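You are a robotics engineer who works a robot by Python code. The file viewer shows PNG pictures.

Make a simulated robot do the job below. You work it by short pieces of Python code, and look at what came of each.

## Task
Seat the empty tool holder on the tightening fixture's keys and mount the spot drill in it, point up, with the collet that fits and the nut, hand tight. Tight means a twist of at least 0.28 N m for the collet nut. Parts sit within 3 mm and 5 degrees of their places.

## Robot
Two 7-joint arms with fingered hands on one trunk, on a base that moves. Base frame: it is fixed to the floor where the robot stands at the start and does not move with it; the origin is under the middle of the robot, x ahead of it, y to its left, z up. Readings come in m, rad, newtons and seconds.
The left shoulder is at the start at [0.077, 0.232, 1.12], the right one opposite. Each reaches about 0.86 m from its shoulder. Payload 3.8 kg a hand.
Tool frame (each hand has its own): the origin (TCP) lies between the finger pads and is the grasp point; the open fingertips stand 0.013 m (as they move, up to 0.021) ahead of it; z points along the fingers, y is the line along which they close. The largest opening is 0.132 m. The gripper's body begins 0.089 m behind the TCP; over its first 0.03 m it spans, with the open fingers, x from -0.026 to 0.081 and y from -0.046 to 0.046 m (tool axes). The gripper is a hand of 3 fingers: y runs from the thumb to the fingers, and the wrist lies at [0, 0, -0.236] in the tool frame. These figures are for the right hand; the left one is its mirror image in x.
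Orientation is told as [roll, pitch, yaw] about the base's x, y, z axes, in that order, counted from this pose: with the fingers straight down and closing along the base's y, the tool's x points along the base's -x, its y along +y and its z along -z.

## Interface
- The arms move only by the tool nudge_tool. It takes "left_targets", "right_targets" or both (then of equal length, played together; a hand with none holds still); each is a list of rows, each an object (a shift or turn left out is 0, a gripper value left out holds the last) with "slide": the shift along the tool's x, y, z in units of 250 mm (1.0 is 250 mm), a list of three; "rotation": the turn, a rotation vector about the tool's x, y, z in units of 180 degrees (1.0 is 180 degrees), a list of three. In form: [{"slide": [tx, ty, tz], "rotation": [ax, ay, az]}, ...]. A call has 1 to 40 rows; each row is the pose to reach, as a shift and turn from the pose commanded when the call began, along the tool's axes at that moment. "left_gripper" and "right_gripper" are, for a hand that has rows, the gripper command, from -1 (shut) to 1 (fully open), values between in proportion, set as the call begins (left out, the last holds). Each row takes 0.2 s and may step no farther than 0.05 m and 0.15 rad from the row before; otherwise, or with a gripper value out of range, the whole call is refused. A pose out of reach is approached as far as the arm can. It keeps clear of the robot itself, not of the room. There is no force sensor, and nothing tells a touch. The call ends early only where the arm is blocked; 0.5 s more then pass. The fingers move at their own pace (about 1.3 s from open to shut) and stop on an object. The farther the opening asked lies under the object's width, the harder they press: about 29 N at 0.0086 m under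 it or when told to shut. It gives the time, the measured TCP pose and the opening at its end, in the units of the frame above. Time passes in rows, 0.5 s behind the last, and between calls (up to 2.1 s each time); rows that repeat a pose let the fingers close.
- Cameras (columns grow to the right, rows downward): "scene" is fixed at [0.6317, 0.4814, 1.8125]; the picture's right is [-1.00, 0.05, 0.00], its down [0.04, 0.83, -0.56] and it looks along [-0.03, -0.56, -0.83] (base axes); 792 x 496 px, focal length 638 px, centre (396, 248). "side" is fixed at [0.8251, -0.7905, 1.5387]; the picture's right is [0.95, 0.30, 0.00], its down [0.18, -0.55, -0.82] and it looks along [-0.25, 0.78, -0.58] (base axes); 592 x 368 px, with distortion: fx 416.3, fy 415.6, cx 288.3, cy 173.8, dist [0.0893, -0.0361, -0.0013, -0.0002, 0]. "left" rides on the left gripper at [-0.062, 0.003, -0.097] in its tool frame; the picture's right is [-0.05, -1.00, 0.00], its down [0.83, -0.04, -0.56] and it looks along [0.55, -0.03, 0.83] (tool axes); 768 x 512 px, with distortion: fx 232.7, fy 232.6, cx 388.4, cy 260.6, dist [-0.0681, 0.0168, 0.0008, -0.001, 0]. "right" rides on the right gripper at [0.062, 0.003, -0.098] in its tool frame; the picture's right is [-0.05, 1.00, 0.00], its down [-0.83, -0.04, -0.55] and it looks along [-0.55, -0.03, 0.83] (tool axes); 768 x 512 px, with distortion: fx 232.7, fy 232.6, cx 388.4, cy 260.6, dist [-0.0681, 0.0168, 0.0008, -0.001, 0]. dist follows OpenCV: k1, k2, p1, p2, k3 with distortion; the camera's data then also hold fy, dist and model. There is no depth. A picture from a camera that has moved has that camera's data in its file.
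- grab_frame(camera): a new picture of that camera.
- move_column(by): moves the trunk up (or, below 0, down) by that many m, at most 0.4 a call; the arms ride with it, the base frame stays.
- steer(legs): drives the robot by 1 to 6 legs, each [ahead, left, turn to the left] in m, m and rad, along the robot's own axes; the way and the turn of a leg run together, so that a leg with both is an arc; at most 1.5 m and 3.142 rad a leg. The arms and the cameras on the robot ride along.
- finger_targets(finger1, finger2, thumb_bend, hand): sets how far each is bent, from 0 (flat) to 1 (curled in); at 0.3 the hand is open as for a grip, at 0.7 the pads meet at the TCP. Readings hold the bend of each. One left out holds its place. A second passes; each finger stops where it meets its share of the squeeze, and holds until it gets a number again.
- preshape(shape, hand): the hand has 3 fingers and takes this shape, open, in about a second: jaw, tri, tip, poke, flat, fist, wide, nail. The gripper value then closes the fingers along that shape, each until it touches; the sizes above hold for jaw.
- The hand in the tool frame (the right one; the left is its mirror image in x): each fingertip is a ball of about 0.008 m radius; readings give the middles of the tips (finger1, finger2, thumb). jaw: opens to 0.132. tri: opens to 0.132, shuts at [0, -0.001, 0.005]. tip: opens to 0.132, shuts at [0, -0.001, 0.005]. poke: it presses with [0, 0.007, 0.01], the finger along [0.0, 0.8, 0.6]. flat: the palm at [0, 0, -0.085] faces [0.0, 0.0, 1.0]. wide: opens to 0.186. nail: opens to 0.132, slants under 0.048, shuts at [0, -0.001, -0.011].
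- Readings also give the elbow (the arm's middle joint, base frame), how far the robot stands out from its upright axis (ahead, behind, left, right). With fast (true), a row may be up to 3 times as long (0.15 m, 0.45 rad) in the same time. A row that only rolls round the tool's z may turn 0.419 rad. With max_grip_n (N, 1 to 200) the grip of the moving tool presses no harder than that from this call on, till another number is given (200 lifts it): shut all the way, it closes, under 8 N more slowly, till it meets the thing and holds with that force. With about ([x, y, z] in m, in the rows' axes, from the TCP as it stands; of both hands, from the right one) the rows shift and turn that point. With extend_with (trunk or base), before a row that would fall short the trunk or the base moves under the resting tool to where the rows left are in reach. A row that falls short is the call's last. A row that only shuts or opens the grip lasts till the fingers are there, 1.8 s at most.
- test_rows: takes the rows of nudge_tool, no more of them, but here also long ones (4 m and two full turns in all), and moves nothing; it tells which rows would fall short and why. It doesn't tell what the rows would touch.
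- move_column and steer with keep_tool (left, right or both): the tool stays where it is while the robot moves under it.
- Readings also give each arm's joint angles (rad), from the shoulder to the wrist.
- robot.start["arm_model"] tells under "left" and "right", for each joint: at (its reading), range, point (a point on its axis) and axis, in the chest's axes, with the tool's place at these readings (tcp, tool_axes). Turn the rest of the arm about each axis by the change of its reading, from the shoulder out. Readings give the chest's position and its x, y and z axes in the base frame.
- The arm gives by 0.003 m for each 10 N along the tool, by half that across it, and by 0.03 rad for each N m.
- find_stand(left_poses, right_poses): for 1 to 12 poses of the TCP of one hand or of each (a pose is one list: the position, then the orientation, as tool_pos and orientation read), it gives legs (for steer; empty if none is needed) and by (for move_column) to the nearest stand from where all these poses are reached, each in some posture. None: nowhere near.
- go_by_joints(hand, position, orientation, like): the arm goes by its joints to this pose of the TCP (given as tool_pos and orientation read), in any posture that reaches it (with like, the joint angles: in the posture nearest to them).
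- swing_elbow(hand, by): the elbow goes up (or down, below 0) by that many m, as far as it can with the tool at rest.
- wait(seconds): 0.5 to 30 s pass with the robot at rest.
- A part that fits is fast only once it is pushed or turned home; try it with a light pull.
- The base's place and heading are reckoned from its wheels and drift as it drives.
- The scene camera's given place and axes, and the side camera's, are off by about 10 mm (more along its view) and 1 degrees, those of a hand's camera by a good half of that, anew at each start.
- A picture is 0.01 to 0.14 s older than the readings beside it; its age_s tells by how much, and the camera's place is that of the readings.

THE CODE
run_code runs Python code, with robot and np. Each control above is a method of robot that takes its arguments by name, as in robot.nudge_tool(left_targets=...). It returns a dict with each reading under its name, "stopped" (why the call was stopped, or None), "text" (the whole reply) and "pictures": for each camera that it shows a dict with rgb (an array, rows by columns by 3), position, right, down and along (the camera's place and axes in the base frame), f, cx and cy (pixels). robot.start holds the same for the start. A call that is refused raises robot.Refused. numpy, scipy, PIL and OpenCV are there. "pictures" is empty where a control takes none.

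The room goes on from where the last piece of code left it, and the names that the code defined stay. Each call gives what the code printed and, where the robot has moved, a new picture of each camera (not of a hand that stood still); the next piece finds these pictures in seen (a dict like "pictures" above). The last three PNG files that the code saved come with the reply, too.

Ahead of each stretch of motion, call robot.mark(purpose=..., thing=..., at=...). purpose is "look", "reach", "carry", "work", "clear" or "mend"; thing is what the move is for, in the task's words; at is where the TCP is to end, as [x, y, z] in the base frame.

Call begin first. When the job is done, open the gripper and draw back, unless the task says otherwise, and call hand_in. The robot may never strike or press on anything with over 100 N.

Request:
begin()

```text
The code runs in /workdir/runs/start0.
clock: 0.0
left_tool_pos: [0.4945, 0.1128, 1.1654]
left_orientation: [0.0, 0.0, 0.002]
left_finger_gap: 0.1318
left_shape: jaw
left_bend: [0.3, 0.3, 0.3]
left_fingertips: [[-0.0117, 0.0741, 0.005], [0.0122, 0.0745, 0.0046], [0.0003, -0.075, 0.0038]]
left_joint angles: [2.506, 0.976, -1.422, 1.374, -1.042, 1.878, -0.55]
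left_elbow: [0.3253, 0.3382, 1.2973]
right_tool_pos: [0.324, -0.1835, 1.2623]
right_orientation: [0.004, -0.003, 0.001]
right_finger_gap: 0.1321
right_shape: jaw
right_bend: [0.3, 0.3, 0.3]
right_fingertips: [[0.012, 0.0738, 0.0052], [-0.0113, 0.0736, 0.0055], [-0.0005, -0.0747, 0.0039]]
right_joint angles: [0.01, 2.56, 1.292, 1.515, -0.607, 2.002, 2.59]
right_elbow: [0.1741, -0.3963, 1.3504]
trunk travel left (down, up): [-0.4, 0.082]
robot x, y, heading: [-0.0037, 0.0, 0.001]
stands out: [0.582, 0.28, 0.406, 0.471]
chest position: [0.0337, 0.0007, 1.1007]
chest axes: [[0.9148, 0.0, -0.4039], [0.0, 1.0, 0.0], [0.4039, 0.0, 0.9148]]
at 0 s; pictures: scene, right, left, side
```

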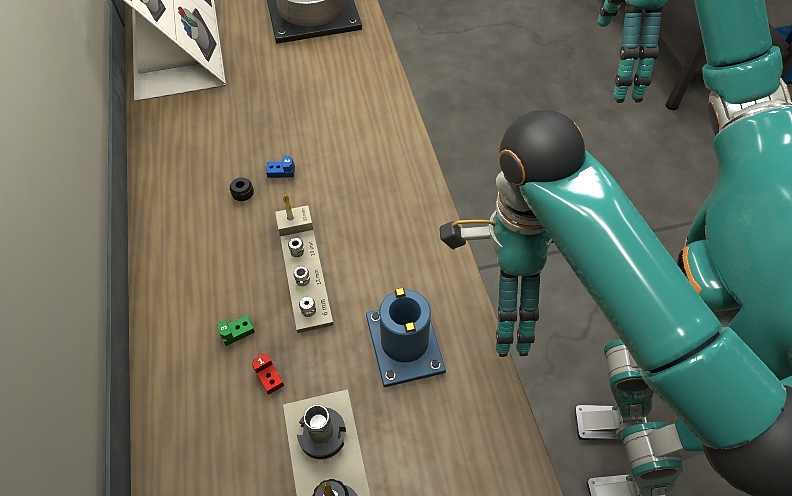

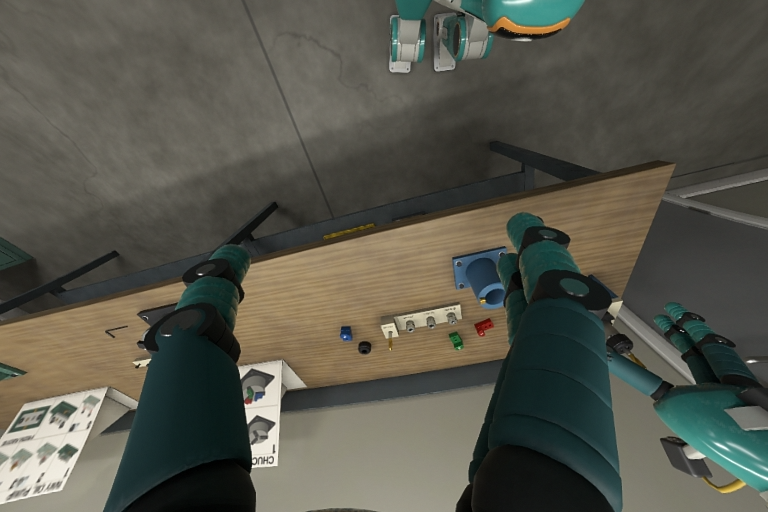

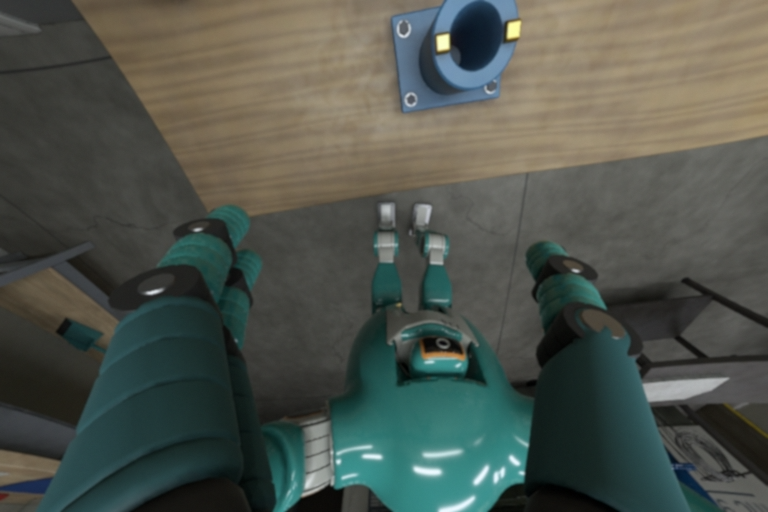

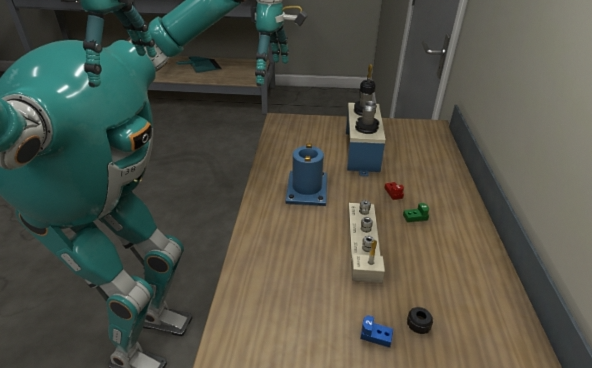

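```python
import numpy as np, cv2
from PIL import Image
S=robot.start
print(S.keys())
for k,v in S.items():
    if k not in('pictures','text'): print(k,v)
for c,p in S['pictures'].items():
    print(c,{k:(v if k!='rgb' else v.shape) for k,v in p.items()})
def crop(p,x0,y0,x1,y1,s,name):
    im=p['rgb'] if isinstance(p,dict) else p
    a=np.ascontiguousarray(im[y0:y1,x0:x1])
    a=cv2.resize(a,None,fx=s,fy=s,interpolation=cv2.INTER_CUBIC)
    Image.fromarray(a).save(name)
P0=S['pictures']
crop(P0['scene'],210,140,350,350,5,'a.png')
crop(P0['scene'],260,270,460,496,5,'b.png')
crop(P0['side'],270,50,450,360,4,'c.png')
```

```text
dict_keys(['stopped', 'text', 'clock', 'left_tool_pos', 'left_orientation', 'left_finger_gap', 'left_shape', 'left_bend', 'left_fingertips', 'left_joint angles', 'left_elbow', 'right_tool_pos', 'right_orientation', 'right_finger_gap', 'right_shape', 'right_bend', 'right_fingertips', 'right_joint angles', 'right_elbow', 'trunk travel left (down, up)', 'robot x, y, heading', 'stands out', 'chest position', 'chest axes', 'pictures', 'arm_model'])
stopped None
clock 0.0
left_tool_pos [0.4945, 0.1128, 1.1654]
left_orientation [0.0, 0.0, 0.002]
left_finger_gap 0.1318
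left_shape jaw
left_bend [0.3, 0.3, 0.3]
left_fingertips [[-0.0117, 0.0741, 0.005], [0.0122, 0.0745, 0.0046], [0.0003, -0.075, 0.0038]]
left_joint angles [2.506, 0.976, -1.422, 1.374, -1.042, 1.878, -0.55]
left_elbow [0.3253, 0.3382, 1.2973]
right_tool_pos [0.324, -0.1835, 1.2623]
right_orientation [0.004, -0.003, 0.001]
right_finger_gap 0.1321
right_shape jaw
right_bend [0.3, 0.3, 0.3]
right_fingertips [[0.012, 0.0738, 0.0052], [-0.0113, 0.0736, 0.0055], [-0.0005, -0.0747, 0.0039]]
right_joint angles [0.01, 2.56, 1.292, 1.515, -0.607, 2.002, 2.59]
right_elbow [0.1741, -0.3963, 1.3504]
trunk travel left (down, up) [-0.4, 0.082]
robot x, y, heading [-0.0037, 0.0, 0.001]
stands out [0.582, 0.28, 0.406, 0.471]
chest position [0.0337, 0.0007, 1.1007]
chest axes [[0.9148, 0.0, -0.4039], [0.0, 1.0, 0.0], [0.4039, 0.0, 0.9148]]
arm_model {'left': {'at': [2.50664, 0.97546, -1.42192, 1.37305, -1.04126, 1.87867, -0.54908], 'range': [[-1.15192, 2.96706], [-0.40143, 2.56563], [-2.56563, 2.56563], [0.03491, 2.51327], [-2.86234, 2.86234], [-2.00713, 2.00713], [-3.00197, 3.00197]], 'point': [[0.02, 0.1739, 0.0], [0.0321, 0.232, 0.0352], [0.0769, 0.2718, 0.1111], [0.1886, 0.3378, 0.2981], [0.2324, 0.2777, 0.3646], [0.2999, 0.1134, 0.4616], [0.3221, 0.1134, 0.4113]], 'axis': [[0.0, -0.9553, -0.2955], [-0.8051, -0.1753, 0.5666], [-0.4629, -0.4117, -0.785], [0.8512, 0.0407, -0.5232], [-0.3334, 0.8118, -0.4793], [0.7797, 0.5233, 0.3438], [-0.404, 0.0008, 0.9148]], 'slides': [False, False, False, False, False, False, False], 'tcp': [0.3953, 0.1132, 0.2454], 'tool_axes': [[-0.9148, -0.0015, -0.404], [-0.001, 1.0, -0.0014], [0.404, -0.0008, -0.9148]]}, 'right': {'at': [0.01117, 2.55987, 1.29224, 1.51495, -0.60685, 2.00189, 2.59007], 'range': [[-1.15192, 2.96706], [-0.40143, 2.56563], [-2.56563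, 2.56563], [0.03491, 2.51327], [-2.86234, 2.86234], [-2.00713, 2.00713], [-3.00197, 3.00197]], 'point': [[0.02, -0.1739, 0.0], [0.0202, -0.2429, 0.0], [0.0195, -0.2961, 0.0808], [0.0258, -0.3963, 0.2851], [0.0505, -0.3403, 0.3638], [0.1043, -0.184, 0.4806], [0.1266, -0.1838, 0.4303]], 'axis': [[0.0, -0.9553, 0.2955], [-0.9999, -0.0033, -0.0107], [-0.0071, -0.5494, 0.8355], [-0.9638, 0.2266, 0.1408], [0.2658, 0.7723, 0.577], [-0.7791, 0.5246, -0.3432], [0.4047, 0.0028, -0.9144]], 'slides': [False, False, False, False, False, False, False], 'tcp': [0.1999, -0.1833, 0.2645], 'tool_axes': [[-0.9144, 0.0008, -0.4047], [-0.0004, 1.0, 0.0029], [0.4047, 0.0028, -0.9144]]}}
scene {'position': array([0.6317, 0.4814, 1.8125]), 'right': array([-0.9989,  0.046 ,  0.    ]), 'down': array([ 0.0381,  0.8268, -0.5613]), 'along': array([-0.0258, -0.5607, -0.8276]), 'f': 638.2, 'cx': 396.0, 'cy': 248.0, 'age_s': 0.044, 'rgb': (496, 792, 3)}
right {'position': array([ 0.2603, -0.1811,  1.3599]), 'right': array([5.230e-02, 9.986e-01, 6.000e-04]), 'down': array([ 0.8305, -0.0438,  0.5553]), 'along': array([ 0.5547, -0.0286, -0.8316]), 'f': 232.7, 'cx': 388.4, 'cy': 260.6, 'fy': 232.6, 'dist': array([-0.0681,  0.0168,  0.0008, -0.001 ,  0.    ]), 'model': 'radial', 'age_s': 0.036, 'rgb': (512, 768, 3)}
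left {'position': array([0.5559, 0.1167, 1.2635]), 'right': array([ 5.340e-02, -9.986e-01,  1.000e-04]), 'down': array([-0.8296, -0.0443,  0.5567]), 'along': array([-0.5559, -0.0298, -0.8307]), 'f': 232.7, 'cx': 388.4, 'cy': 260.6, 'fy': 232.6, 'dist': array([-0.0681,  0.0168,  0.0008, -0.001 ,  0.    ]), 'model': 'radial', 'age_s': 0.032, 'rgb': (512, 768, 3)}
side {'position': array([ 0.8251, -0.7905,  1.5387]), 'right': array([0.9531, 0.3026, 0.    ]), 'down': array([ 0.1751, -0.5516, -0.8155]), 'along': array([-0.2468,  0.7773, -0.5787]), 'f': 416.3, 'cx': 288.3, 'cy': 173.8, 'fy': 415.6, 'dist': array([ 0.0893, -0.0361, -0.0013, -0.0002,  0.    ]), 'model': 'radial', 'age_s': 0.05, 'rgb': (368, 592, 3)}
at 0 s; pictures: a.png, b.png, c.png
```

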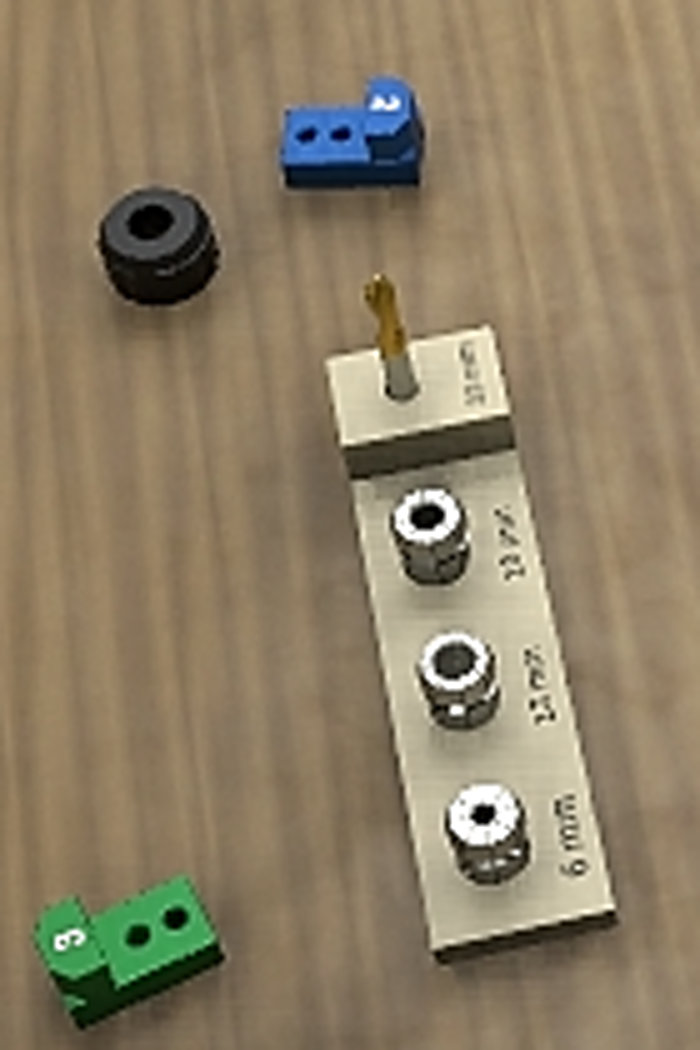

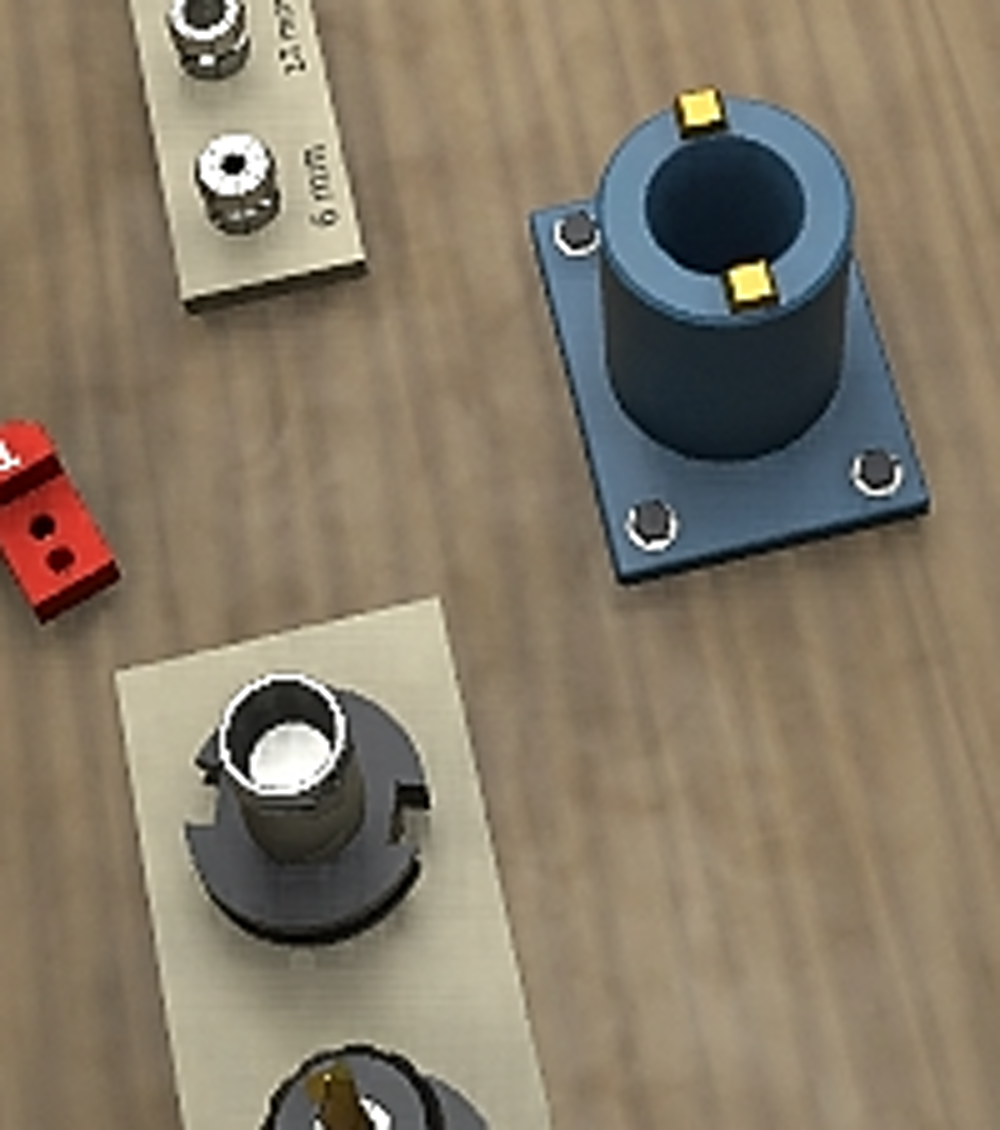

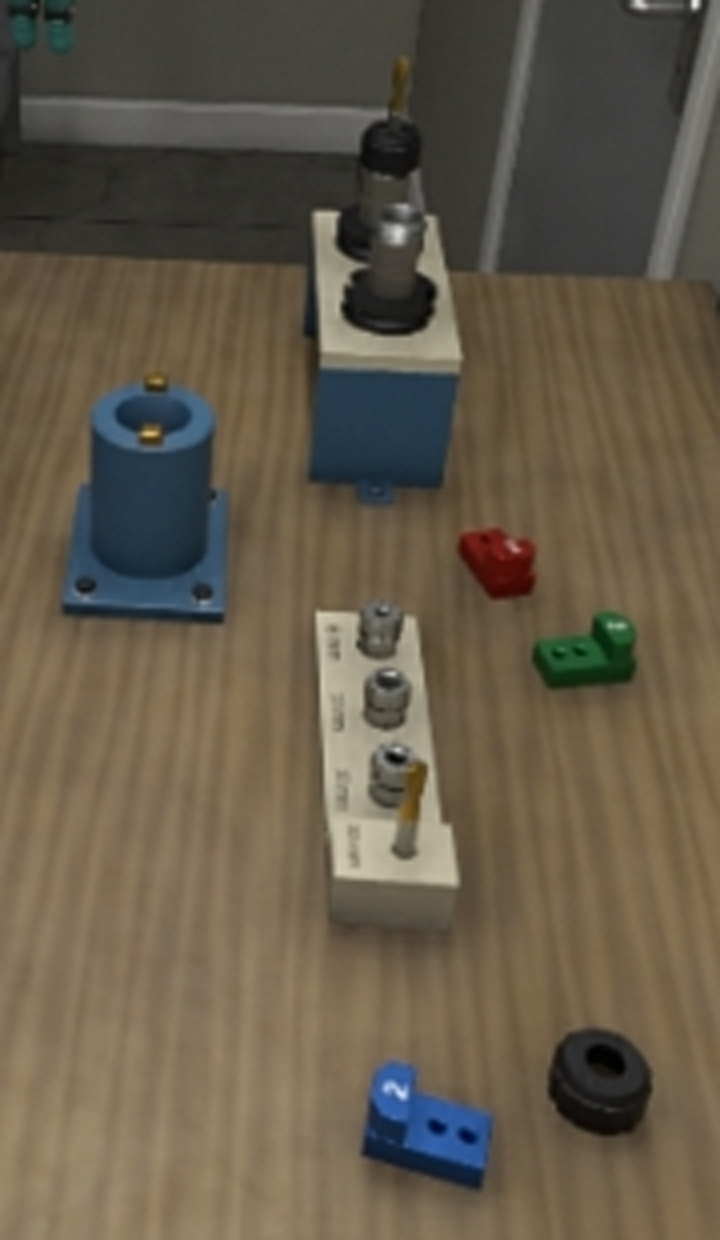

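```python
def cropg(p,x0,y0,x1,y1,s,name,step=10,pts=None,gamma=1.0):
    im=p['rgb'] if isinstance(p,dict) else p
    a=np.ascontiguousarray(im[y0:y1,x0:x1])
    if gamma!=1.0: a=(255*(a/255.)**gamma).astype(np.uint8)
    a=cv2.resize(a,None,fx=s,fy=s,interpolation=cv2.INTER_CUBIC)
    if step:
        for x in range((x0//step+1)*step,x1,step):
            X=int((x-x0+0.5)*s); cv2.line(a,(X,0),(X,8),(255,255,0),1); cv2.putText(a,str(x),(X-12,20),0,0.38,(255,255,0),1)
        for y in range((y0//step+1)*step,y1,step):
            Y=int((y-y0+0.5)*s); cv2.line(a,(0,Y),(8,Y),(255,255,0),1); cv2.putText(a,str(y),(10,Y+4),0,0.38,(255,255,0),1)
    if pts is not None:
        for u,v in pts:
            cv2.circle(a,(int(round((u-x0+0.5)*s)),int(round((v-y0+0.5)*s))),1,(255,0,0),-1)
    if name: Image.fromarray(a).save(name)
    return a
cropg(P0['right'],330,235,520,365,7,'a.png')
cropg(P0['left'],380,0,540,125,8,'b.png')
r=np.rot90(P0['scene']['rgb'][190:335,270:340],-1)
Image.fromarray(cv2.resize(np.ascontiguousarray(r),None,fx=9,fy=9,interpolation=cv2.INTER_LANCZOS4)).save('c.png')
```

```text
at 0 s; pictures: a.png, b.png, c.png
```

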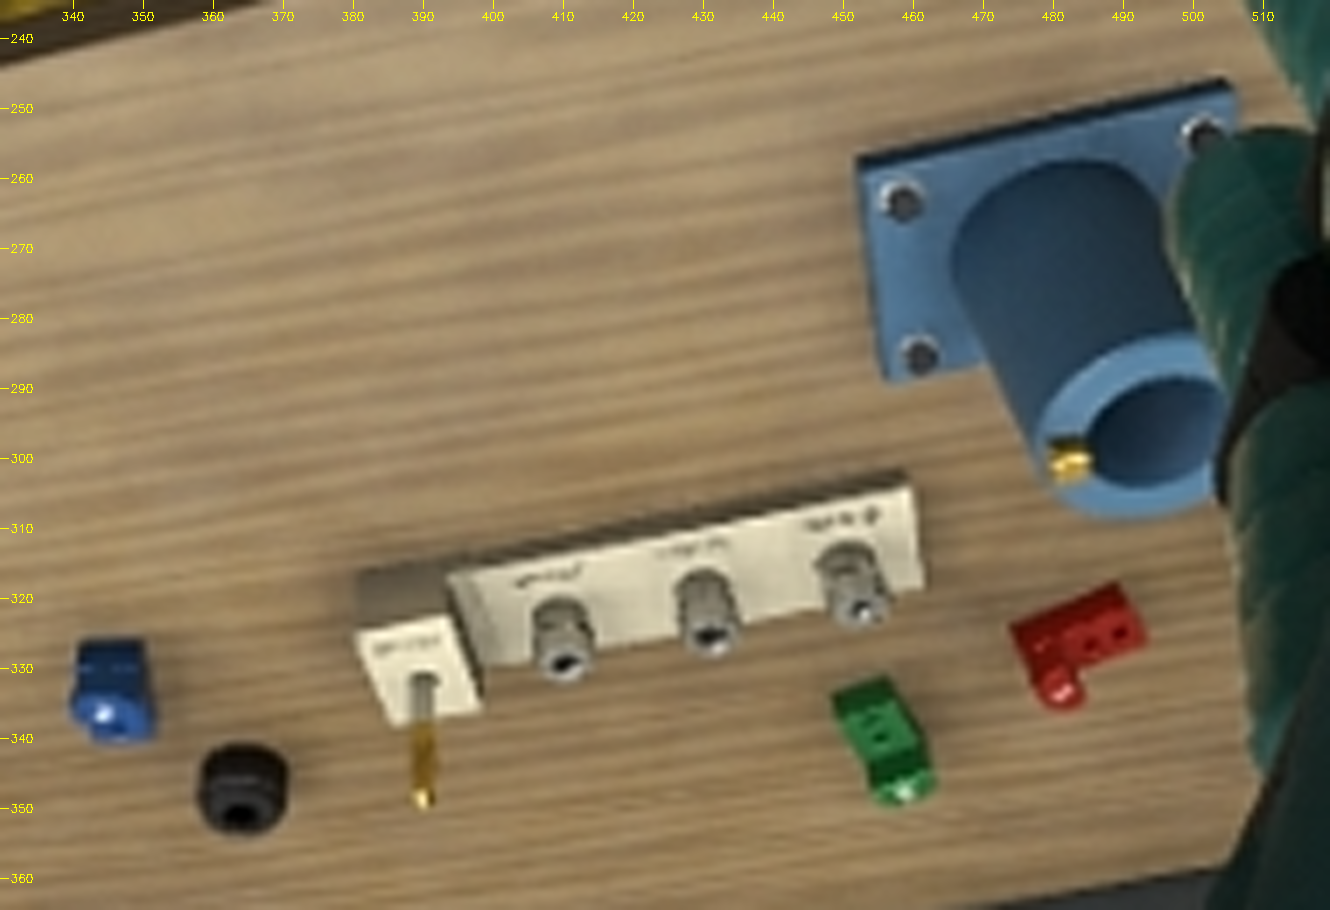

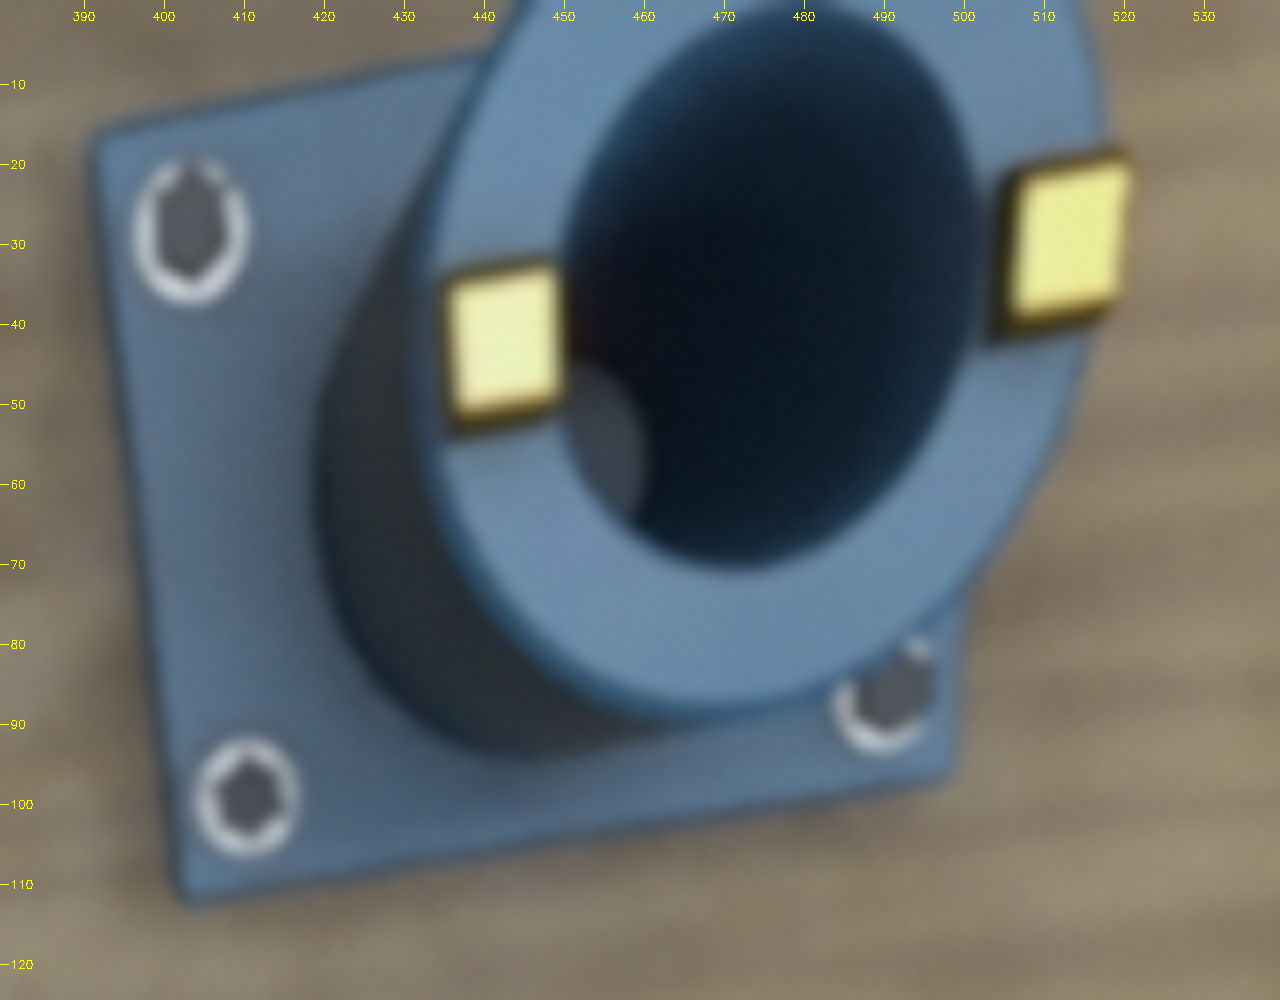

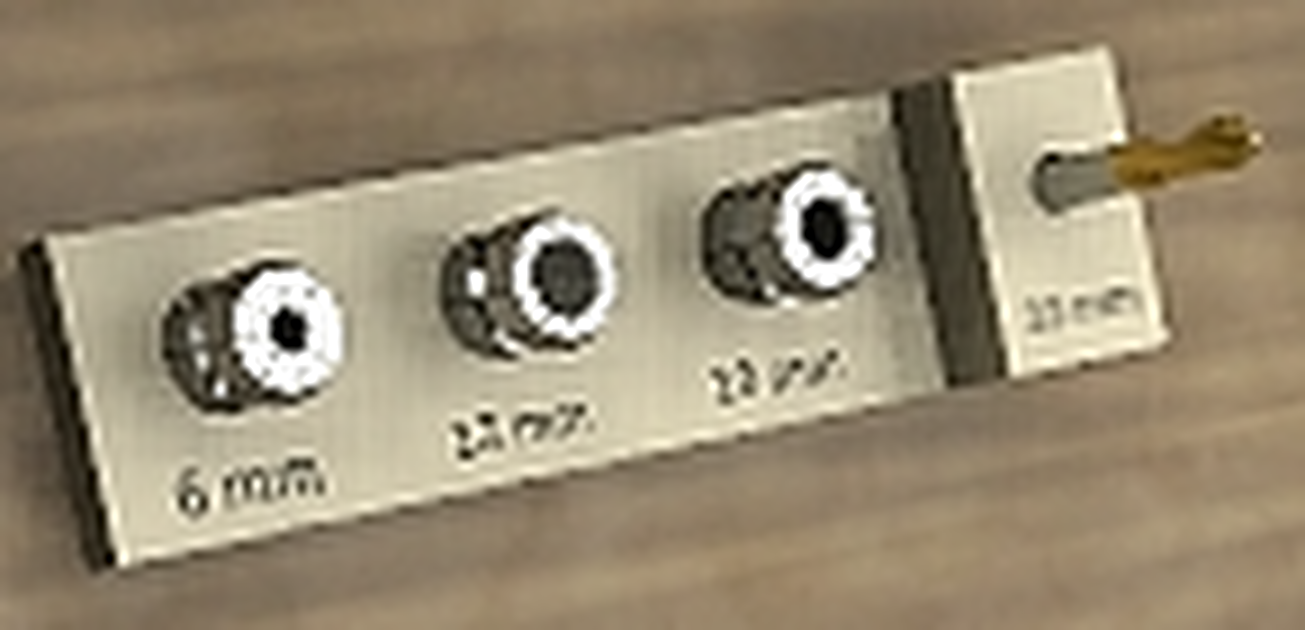

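```python
cropg(P0['scene'],355,280,455,395,10,'a.png')
cropg(P0['scene'],220,150,340,340,7,'b.png')
cropg(P0['scene'],275,380,380,496,10,'c.png')
```

```text
at 0 s; pictures: a.png, b.png, c.png
```

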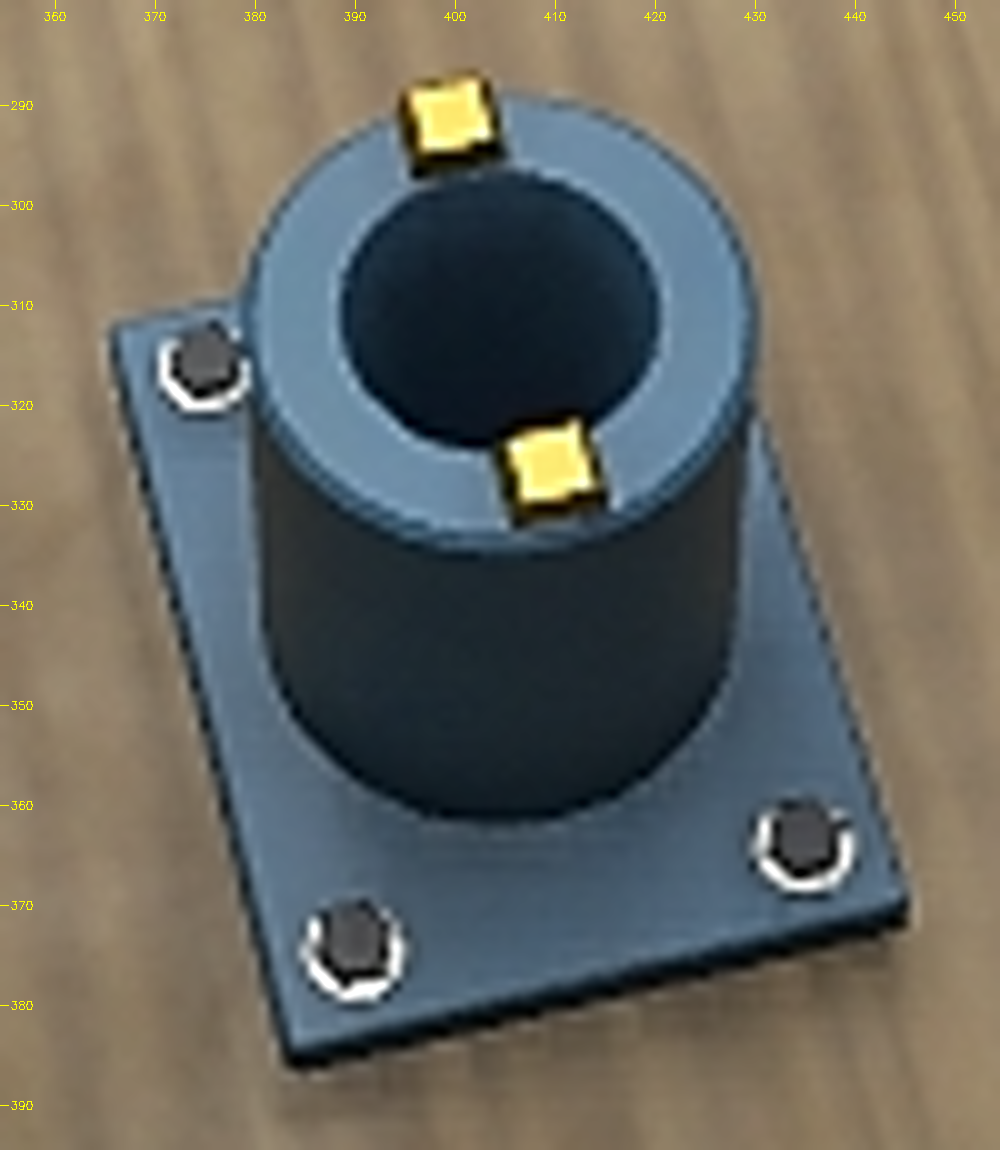

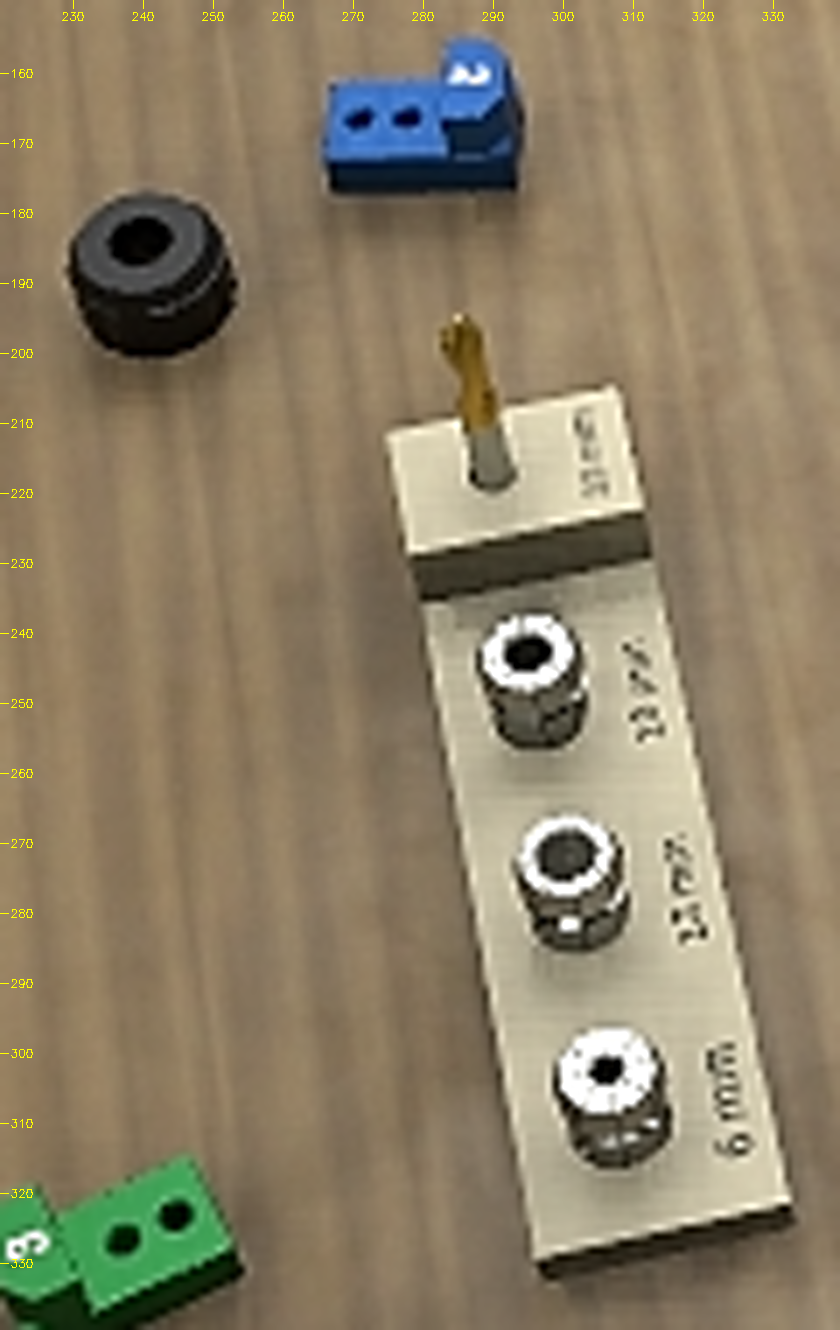

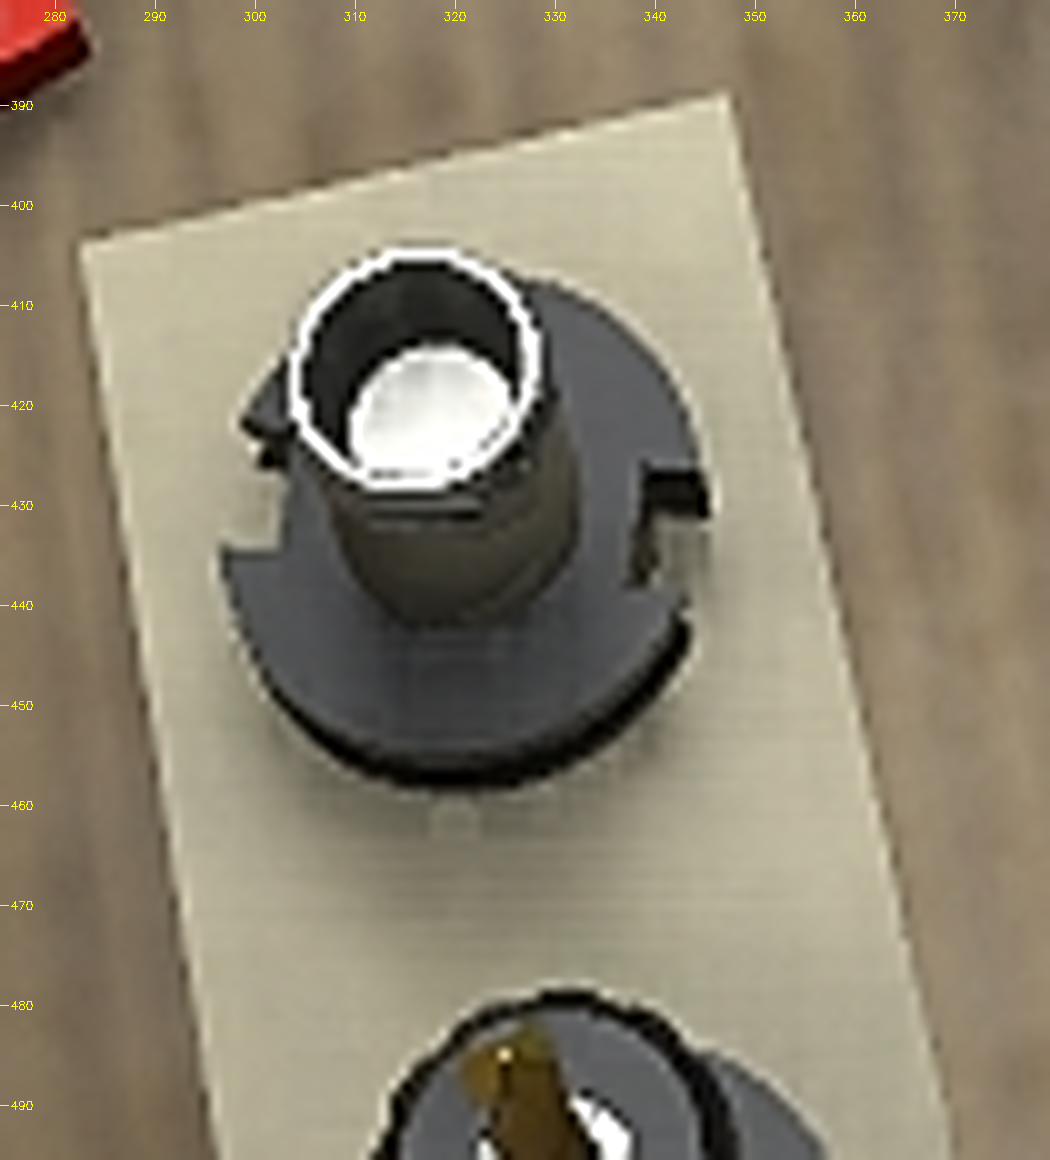

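```python
cropg(P0['side'],278,135,338,210,14,'a.png')
cropg(P0['side'],340,190,440,350,8,'b.png')
cropg(P0['side'],335,58,400,180,10,'c.png',gamma=0.7)
```

```text
at 0 s; pictures: a.png, b.png, c.png
```

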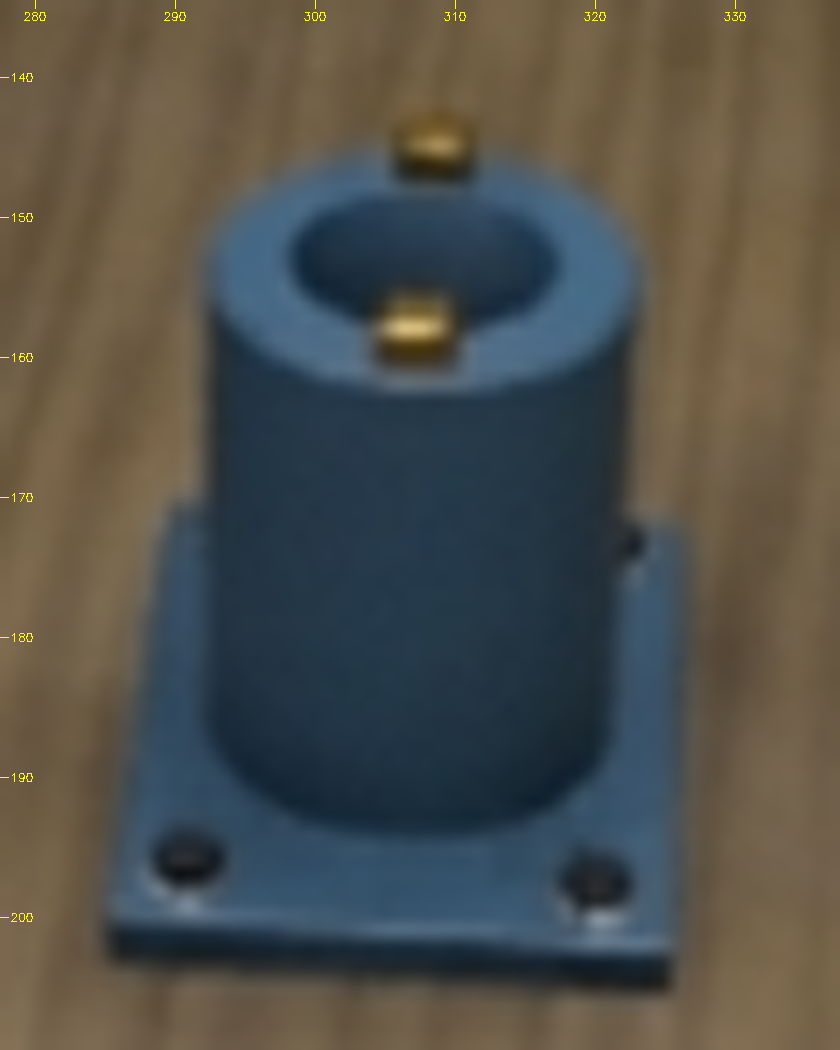

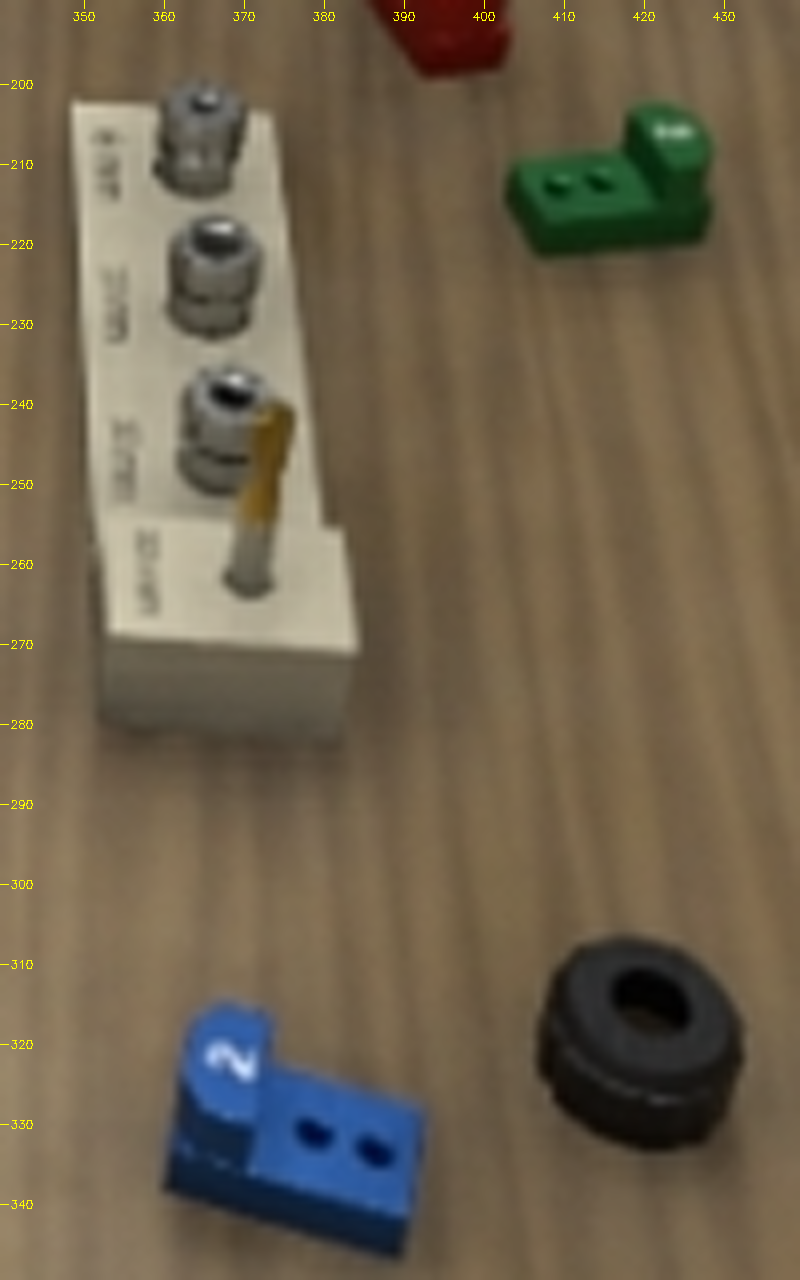

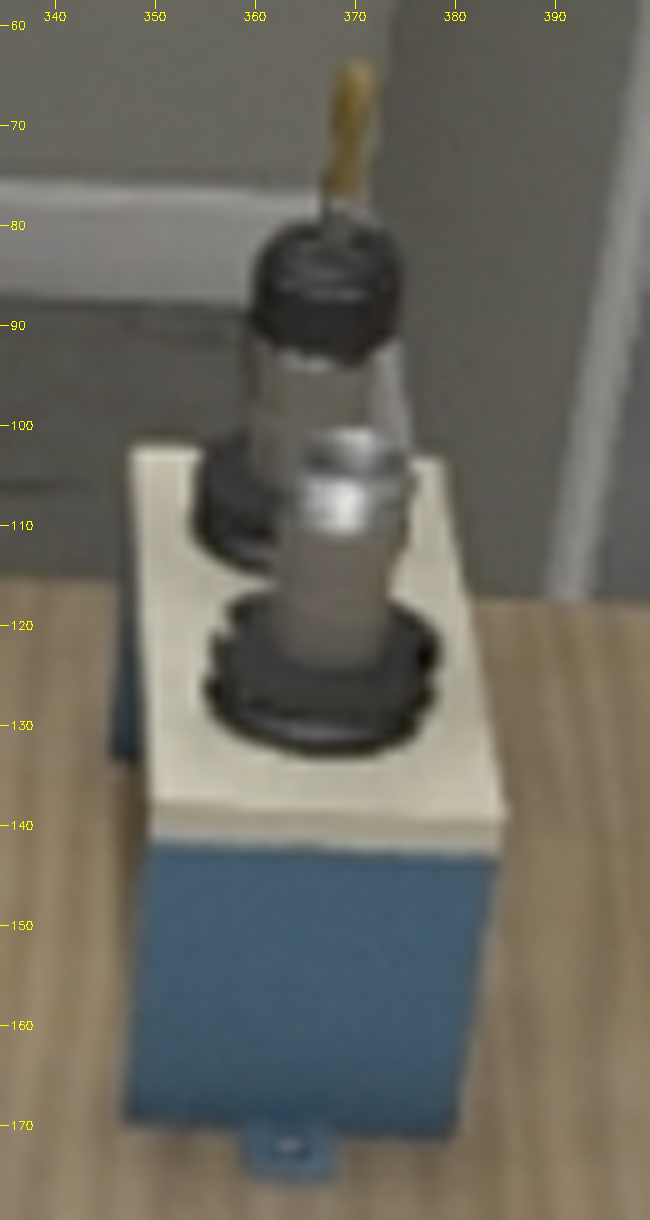

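```python
from scipy.spatial.transform import Rotation as Rot
from scipy.optimize import least_squares
def camR(p): 
    M=np.array([p['right'],p['down'],p['along']]).T
    u,_,vt=np.linalg.svd(M); return u@vt
VIEWS={}; OBS=[]
def addview(name,cam,p): VIEWS[name]=(cam,p)
for c in P0: addview(c+'0',c,P0[c])
def addobs(view,x0,y0,s,d,sig=0.5):
    for k,(X,Y) in d.items(): OBS.append((view,k,x0+X/s-0.5,y0+Y/s-0.5,sig))
addobs('scene0',355,280,10,dict(keyR=(450,118),keyL=(549,466),bFR=(205,360),bFL=(354,940),bNL=(804,838),bore=(501,309),pFR=(112,327),pFL=(288,1046),pNL=(906,897)))
addobs('scene0',220,150,7,dict(nut=(141,239),bh1=(359,118),bh2=(406,117),b2=(468,74),dtip=(459,319),kFR=(386,434),kNR=(615,385),kNL=(645,509),kFL=(408,555),c10=(528,653),c13=(566,854),c6=(606,1070),rFL=(537,1261),rNL=(791,1201),gh1=(122,1240),gh2=(176,1215),g3=(27,1246)))
addobs('scene0',275,380,10,dict(sFR=(79,243),sNR=(727,91),htop=(415,371),otip=(505,1054)))
addobs('side0',278,135,14,dict(keyL=(433,143),keyR=(414,323),bNR=(187,856),bFR=(596,880),bore=(424,262),pNR=(108,918),pFR=(673,946),pFL=(688,525),pNL=(175,503)))
addobs('side0',340,190,8,dict(c6=(206,102),c13=(215,239),c10=(231,391),rNL=(72,102),rFL=(273,114),kNR=(108,632),kFR=(358,651),kFL=(342,528),dtip=(279,405),nut=(651,1000),bh2=(315,1133),bh1=(375,1152),b2=(232,1060),gh2=(558,184),gh1=(600,180),g3=(673,131)))
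addobs('side0',335,58,10,dict(sNR=(152,800),sFR=(506,815),htop=(356,452),otip=(358,62)))
addobs('right0',330,235,7,dict(keyR=(1069,461),bNR=(903,204),bFR=(921,356),bNL=(1204,136),c10=(565,662),c13=(711,635),c6=(861,607),dtip=(423,800),kNR=(356,632),kNL=(447,615),kFL=(481,712),kFR=(392,726),rNL=(911,486),rFL=(924,587),nut=(241,815),pNR=(857,168),pFR=(886,381),pNL=(1234,90),b2=(104,713),g3=(905,792)))
addobs('left0',380,0,8,dict(keyL=(504,340),keyR=(1070,240),bFL=(190,220),bNL=(249,797),bNR=(897,685),pFL=(95,140),pNL=(185,903),pNR=(952,775)),0.7)
CORR={c:np.zeros(6) for c in ['scene','side','left','right']}
def campose(cam,p,corr=None):
    d=(corr or CORR)[cam]; R=camR(p)
    return np.array(p['position'])+R@d[:3], R@Rot.from_rotvec(d[3:]).as_matrix()
PPOFF={'scene':-0.5,'side':-0.5,'left':-0.5,'right':-0.5}
def proj(cam,p,X,corr=None):
    t,R=campose(cam,p,corr); X=np.asarray(X,float); q=(X-t)@R
    x=q[...,0]/q[...,2]; y=q[...,1]/q[...,2]
    if 'dist' in p:
        k1,k2,p1,p2,k3=p['dist']; r2=x*x+y*y; f=1+k1*r2+k2*r2*r2+k3*r2**3
        x,y=x*f+2*p1*x*y+p2*(r2+2*x*x), y*f+p1*(r2+2*y*y)+2*p2*x*y
    return np.stack([p['f']*x+p['cx']+PPOFF[cam],p.get('fy',p['f'])*y+p['cy']+PPOFF[cam]],-1)
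def ray(cam,p,u,v,corr=None):
    t,R=campose(cam,p,corr)
    K=np.array([[p['f'],0,p['cx']+PPOFF[cam]],[0,p.get('fy',p['f']),p['cy']+PPOFF[cam]],[0,0,1]])
    n=cv2.undistortPointsIter(np.array([[[u,v]]],float),K,np.array(p.get('dist',np.zeros(5)),float),None,None,(3,100,1e-10))[0,0]
    d=R@np.array([n[0],n[1],1]); return t,d/np.linalg.norm(d)
def onz(cam,p,u,v,z):
    t,d=ray(cam,p,u,v); return t+d*(z-t[2])/d[2]
def tri(rays):
    A=np.zeros((3,3));b=np.zeros(3)
    for t,d in rays:
        M=np.eye(3)-np.outer(d,d);A+=M;b+=M@t
    return np.linalg.solve(A,b)
PRI={'scene':[.007,.007,.012,.012,.012,.012],'side':[.007,.007,.012,.012,.012,.012],'left':[.004,.004,.006,.007,.007,.007],'right':[.004,.004,.006,.007,.007,.007]}
LEVEL=[['keyL','keyR'],['bFR','bFL','bNL','bNR'],['pFR','pFL','pNL','pNR'],['kFR','kNR','kNL','kFL'],['c10','c13','c6'],['rFL','rNL'],['sFR','sNR'],['bh1','bh2','gh1','gh2'],['b2','g3']]
PTS={}
def BA(verbose=True):
    global CORR,PTS
    names=sorted({o[1] for o in OBS if sum(1 for q in OBS if q[1]==o[1])>1})
    X0=[tri([ray(*VIEWS[o[0]],o[2],o[3]) for o in OBS if o[1]==n]) for n in names]
    cams=list(CORR); ob=[o for o in OBS if o[1] in names]
    byv={v:[o for o in ob if o[0]==v] for v in VIEWS}
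    byv={v:l for v,l in byv.items() if l}
    def res(x):
        corr={c:x[6*i:6*i+6] for i,c in enumerate(cams)}; X=x[24:].reshape(-1,3); r=[]
        for v,l in byv.items():
            uv=proj(*VIEWS[v],X[[names.index(o[1]) for o in l]],corr)
            r.append(((uv-np.array([o[2:4] for o in l]))/np.array([o[4] for o in l])[:,None]).ravel())
        for c in cams: r.append(corr[c]/np.array(PRI[c]))
        for g in LEVEL:
            z=np.array([X[names.index(n),2] for n in g if n in names])
            if len(z)>1: r.append((z-z.mean())/0.0003)
        return np.concatenate(r)
    x0=np.concatenate([CORR[c] for c in cams]+X0)
    s=least_squares(res,x0,loss='soft_l1',f_scale=2,x_scale=0.01)
    CORR={c:s.x[6*i:6*i+6] for i,c in enumerate(cams)}
    cov=np.linalg.inv(s.jac.T@s.jac); sd=np.sqrt(np.diag(cov))
    PTS={n:s.x[24+3*i:27+3*i] for i,n in enumerate(names)}
    if verbose:
        for i,c in enumerate(cams): print(c,np.round(CORR[c],4),np.round(sd[6*i:6*i+6],4))
        for i,n in enumerate(names): print(n,np.round(PTS[n],4),np.round(sd[24+3*i:27+3*i]*1e3,1))
        for v,l in byv.items():
            e=np.array([proj(*VIEWS[v],PTS[o[1]])-o[2:4] for o in l]); print(v,'rms',np.round(np.sqrt((e**2).mean()),2),[(o[1],np.round(x,1)) for o,x in zip(l,e) if np.abs(x).max()>2*o[4]])
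np.set_printoptions(suppress=True,linewidth=150,precision=4)
BA()
```

```text
scene [ 0.0003  0.0001 -0.0122 -0.0021 -0.016  -0.0089] [0.0047 0.0045 0.0077 0.0041 0.0045 0.0047]
side [-0.0047  0.001  -0.0018  0.0008  0.004   0.0011] [0.005  0.0052 0.0083 0.0045 0.0047 0.0045]
left [ 0.0022 -0.0005  0.0061  0.0007  0.0015  0.0061] [0.0034 0.0032 0.0039 0.0054 0.0052 0.0061]
right [ 0.0025  0.0026 -0.0002  0.004   0.0083 -0.0004] [0.0035 0.0036 0.004  0.0049 0.0049 0.0041]
b2 [ 0.822  -0.3317  0.9144] [4.7 4.3 5.4]
bFL [0.6369 0.0984 0.8979] [3.8 3.6 5.4]
bFR [ 0.6582 -0.0034  0.8979] [3.9 3.4 5.4]
bNL [0.5659 0.0834 0.8979] [3.6 3.5 5.4]
bNR [ 0.5882 -0.019   0.8979] [3.6 3.3 5.4]
bh1 [ 0.8542 -0.3322  0.8979] [5.  4.4 5.6]
bh2 [ 0.8414 -0.3318  0.8979] [4.9 4.4 5.6]
bore [0.612  0.0395 0.9915] [3.5 3.4 4.9]
c10 [ 0.7932 -0.1364  0.9209] [4.4 3.6 5.3]
c13 [ 0.7806 -0.0778  0.9209] [4.4 3.5 5.3]
c6 [ 0.7685 -0.0187  0.9209] [4.3 3.5 5.3]
dtip [ 0.8062 -0.1965  0.9761] [4.4 3.7 4.9]
g3 [0.8986 0.0182 0.9143] [5.1 3.7 5.4]
gh1 [0.8815 0.0093 0.8979] [5.  3.7 5.6]
gh2 [0.8698 0.0033 0.8979] [5.  3.7 5.6]
htop [0.7277 0.2196 1.0596] [4.1 4.  4.7]
kFL [ 0.8264 -0.171   0.9157] [4.6 3.7 5.3]
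kFR [ 0.8348 -0.2096  0.9156] [4.7 3.9 5.3]
kNL [ 0.7674 -0.1834  0.9157] [4.3 3.7 5.3]
kNR [ 0.7765 -0.2224  0.9157] [4.4 3.8 5.3]
keyL [0.6061 0.0687 0.998 ] [3.5 3.3 4.7]
keyR [0.6183 0.0104 0.998 ] [3.5 3.2 4.7]
nut [ 0.9067 -0.2828  0.9075] [5.2 4.3 5.6]
otip [0.7067 0.3171 1.1261] [4.  4.5 4.6]
pFL [0.6467 0.113  0.8927] [3.9 3.6 5.4]
pFR [ 0.6738 -0.0127  0.8927] [3.9 3.4 5.4]
pNL [0.5504 0.092  0.8927] [3.6 3.5 5.4]
pNR [ 0.5772 -0.0339  0.8927] [3.6 3.4 5.4]
rFL [0.7863 0.016  0.8944] [4.5 3.6 5.5]
rNL [0.7278 0.0027 0.8944] [4.1 3.5 5.5]
sFR [0.7831 0.1742 0.9856] [4.4 3.9 5. ]
sNR [0.6951 0.1553 0.9855] [3.9 3.8 5. ]
scene0 rms 0.12 []
right0 rms 0.22 []
left0 rms 0.21 []
side0 rms 0.16 []
at 0 s; pictures: none, as the robot has not moved
```

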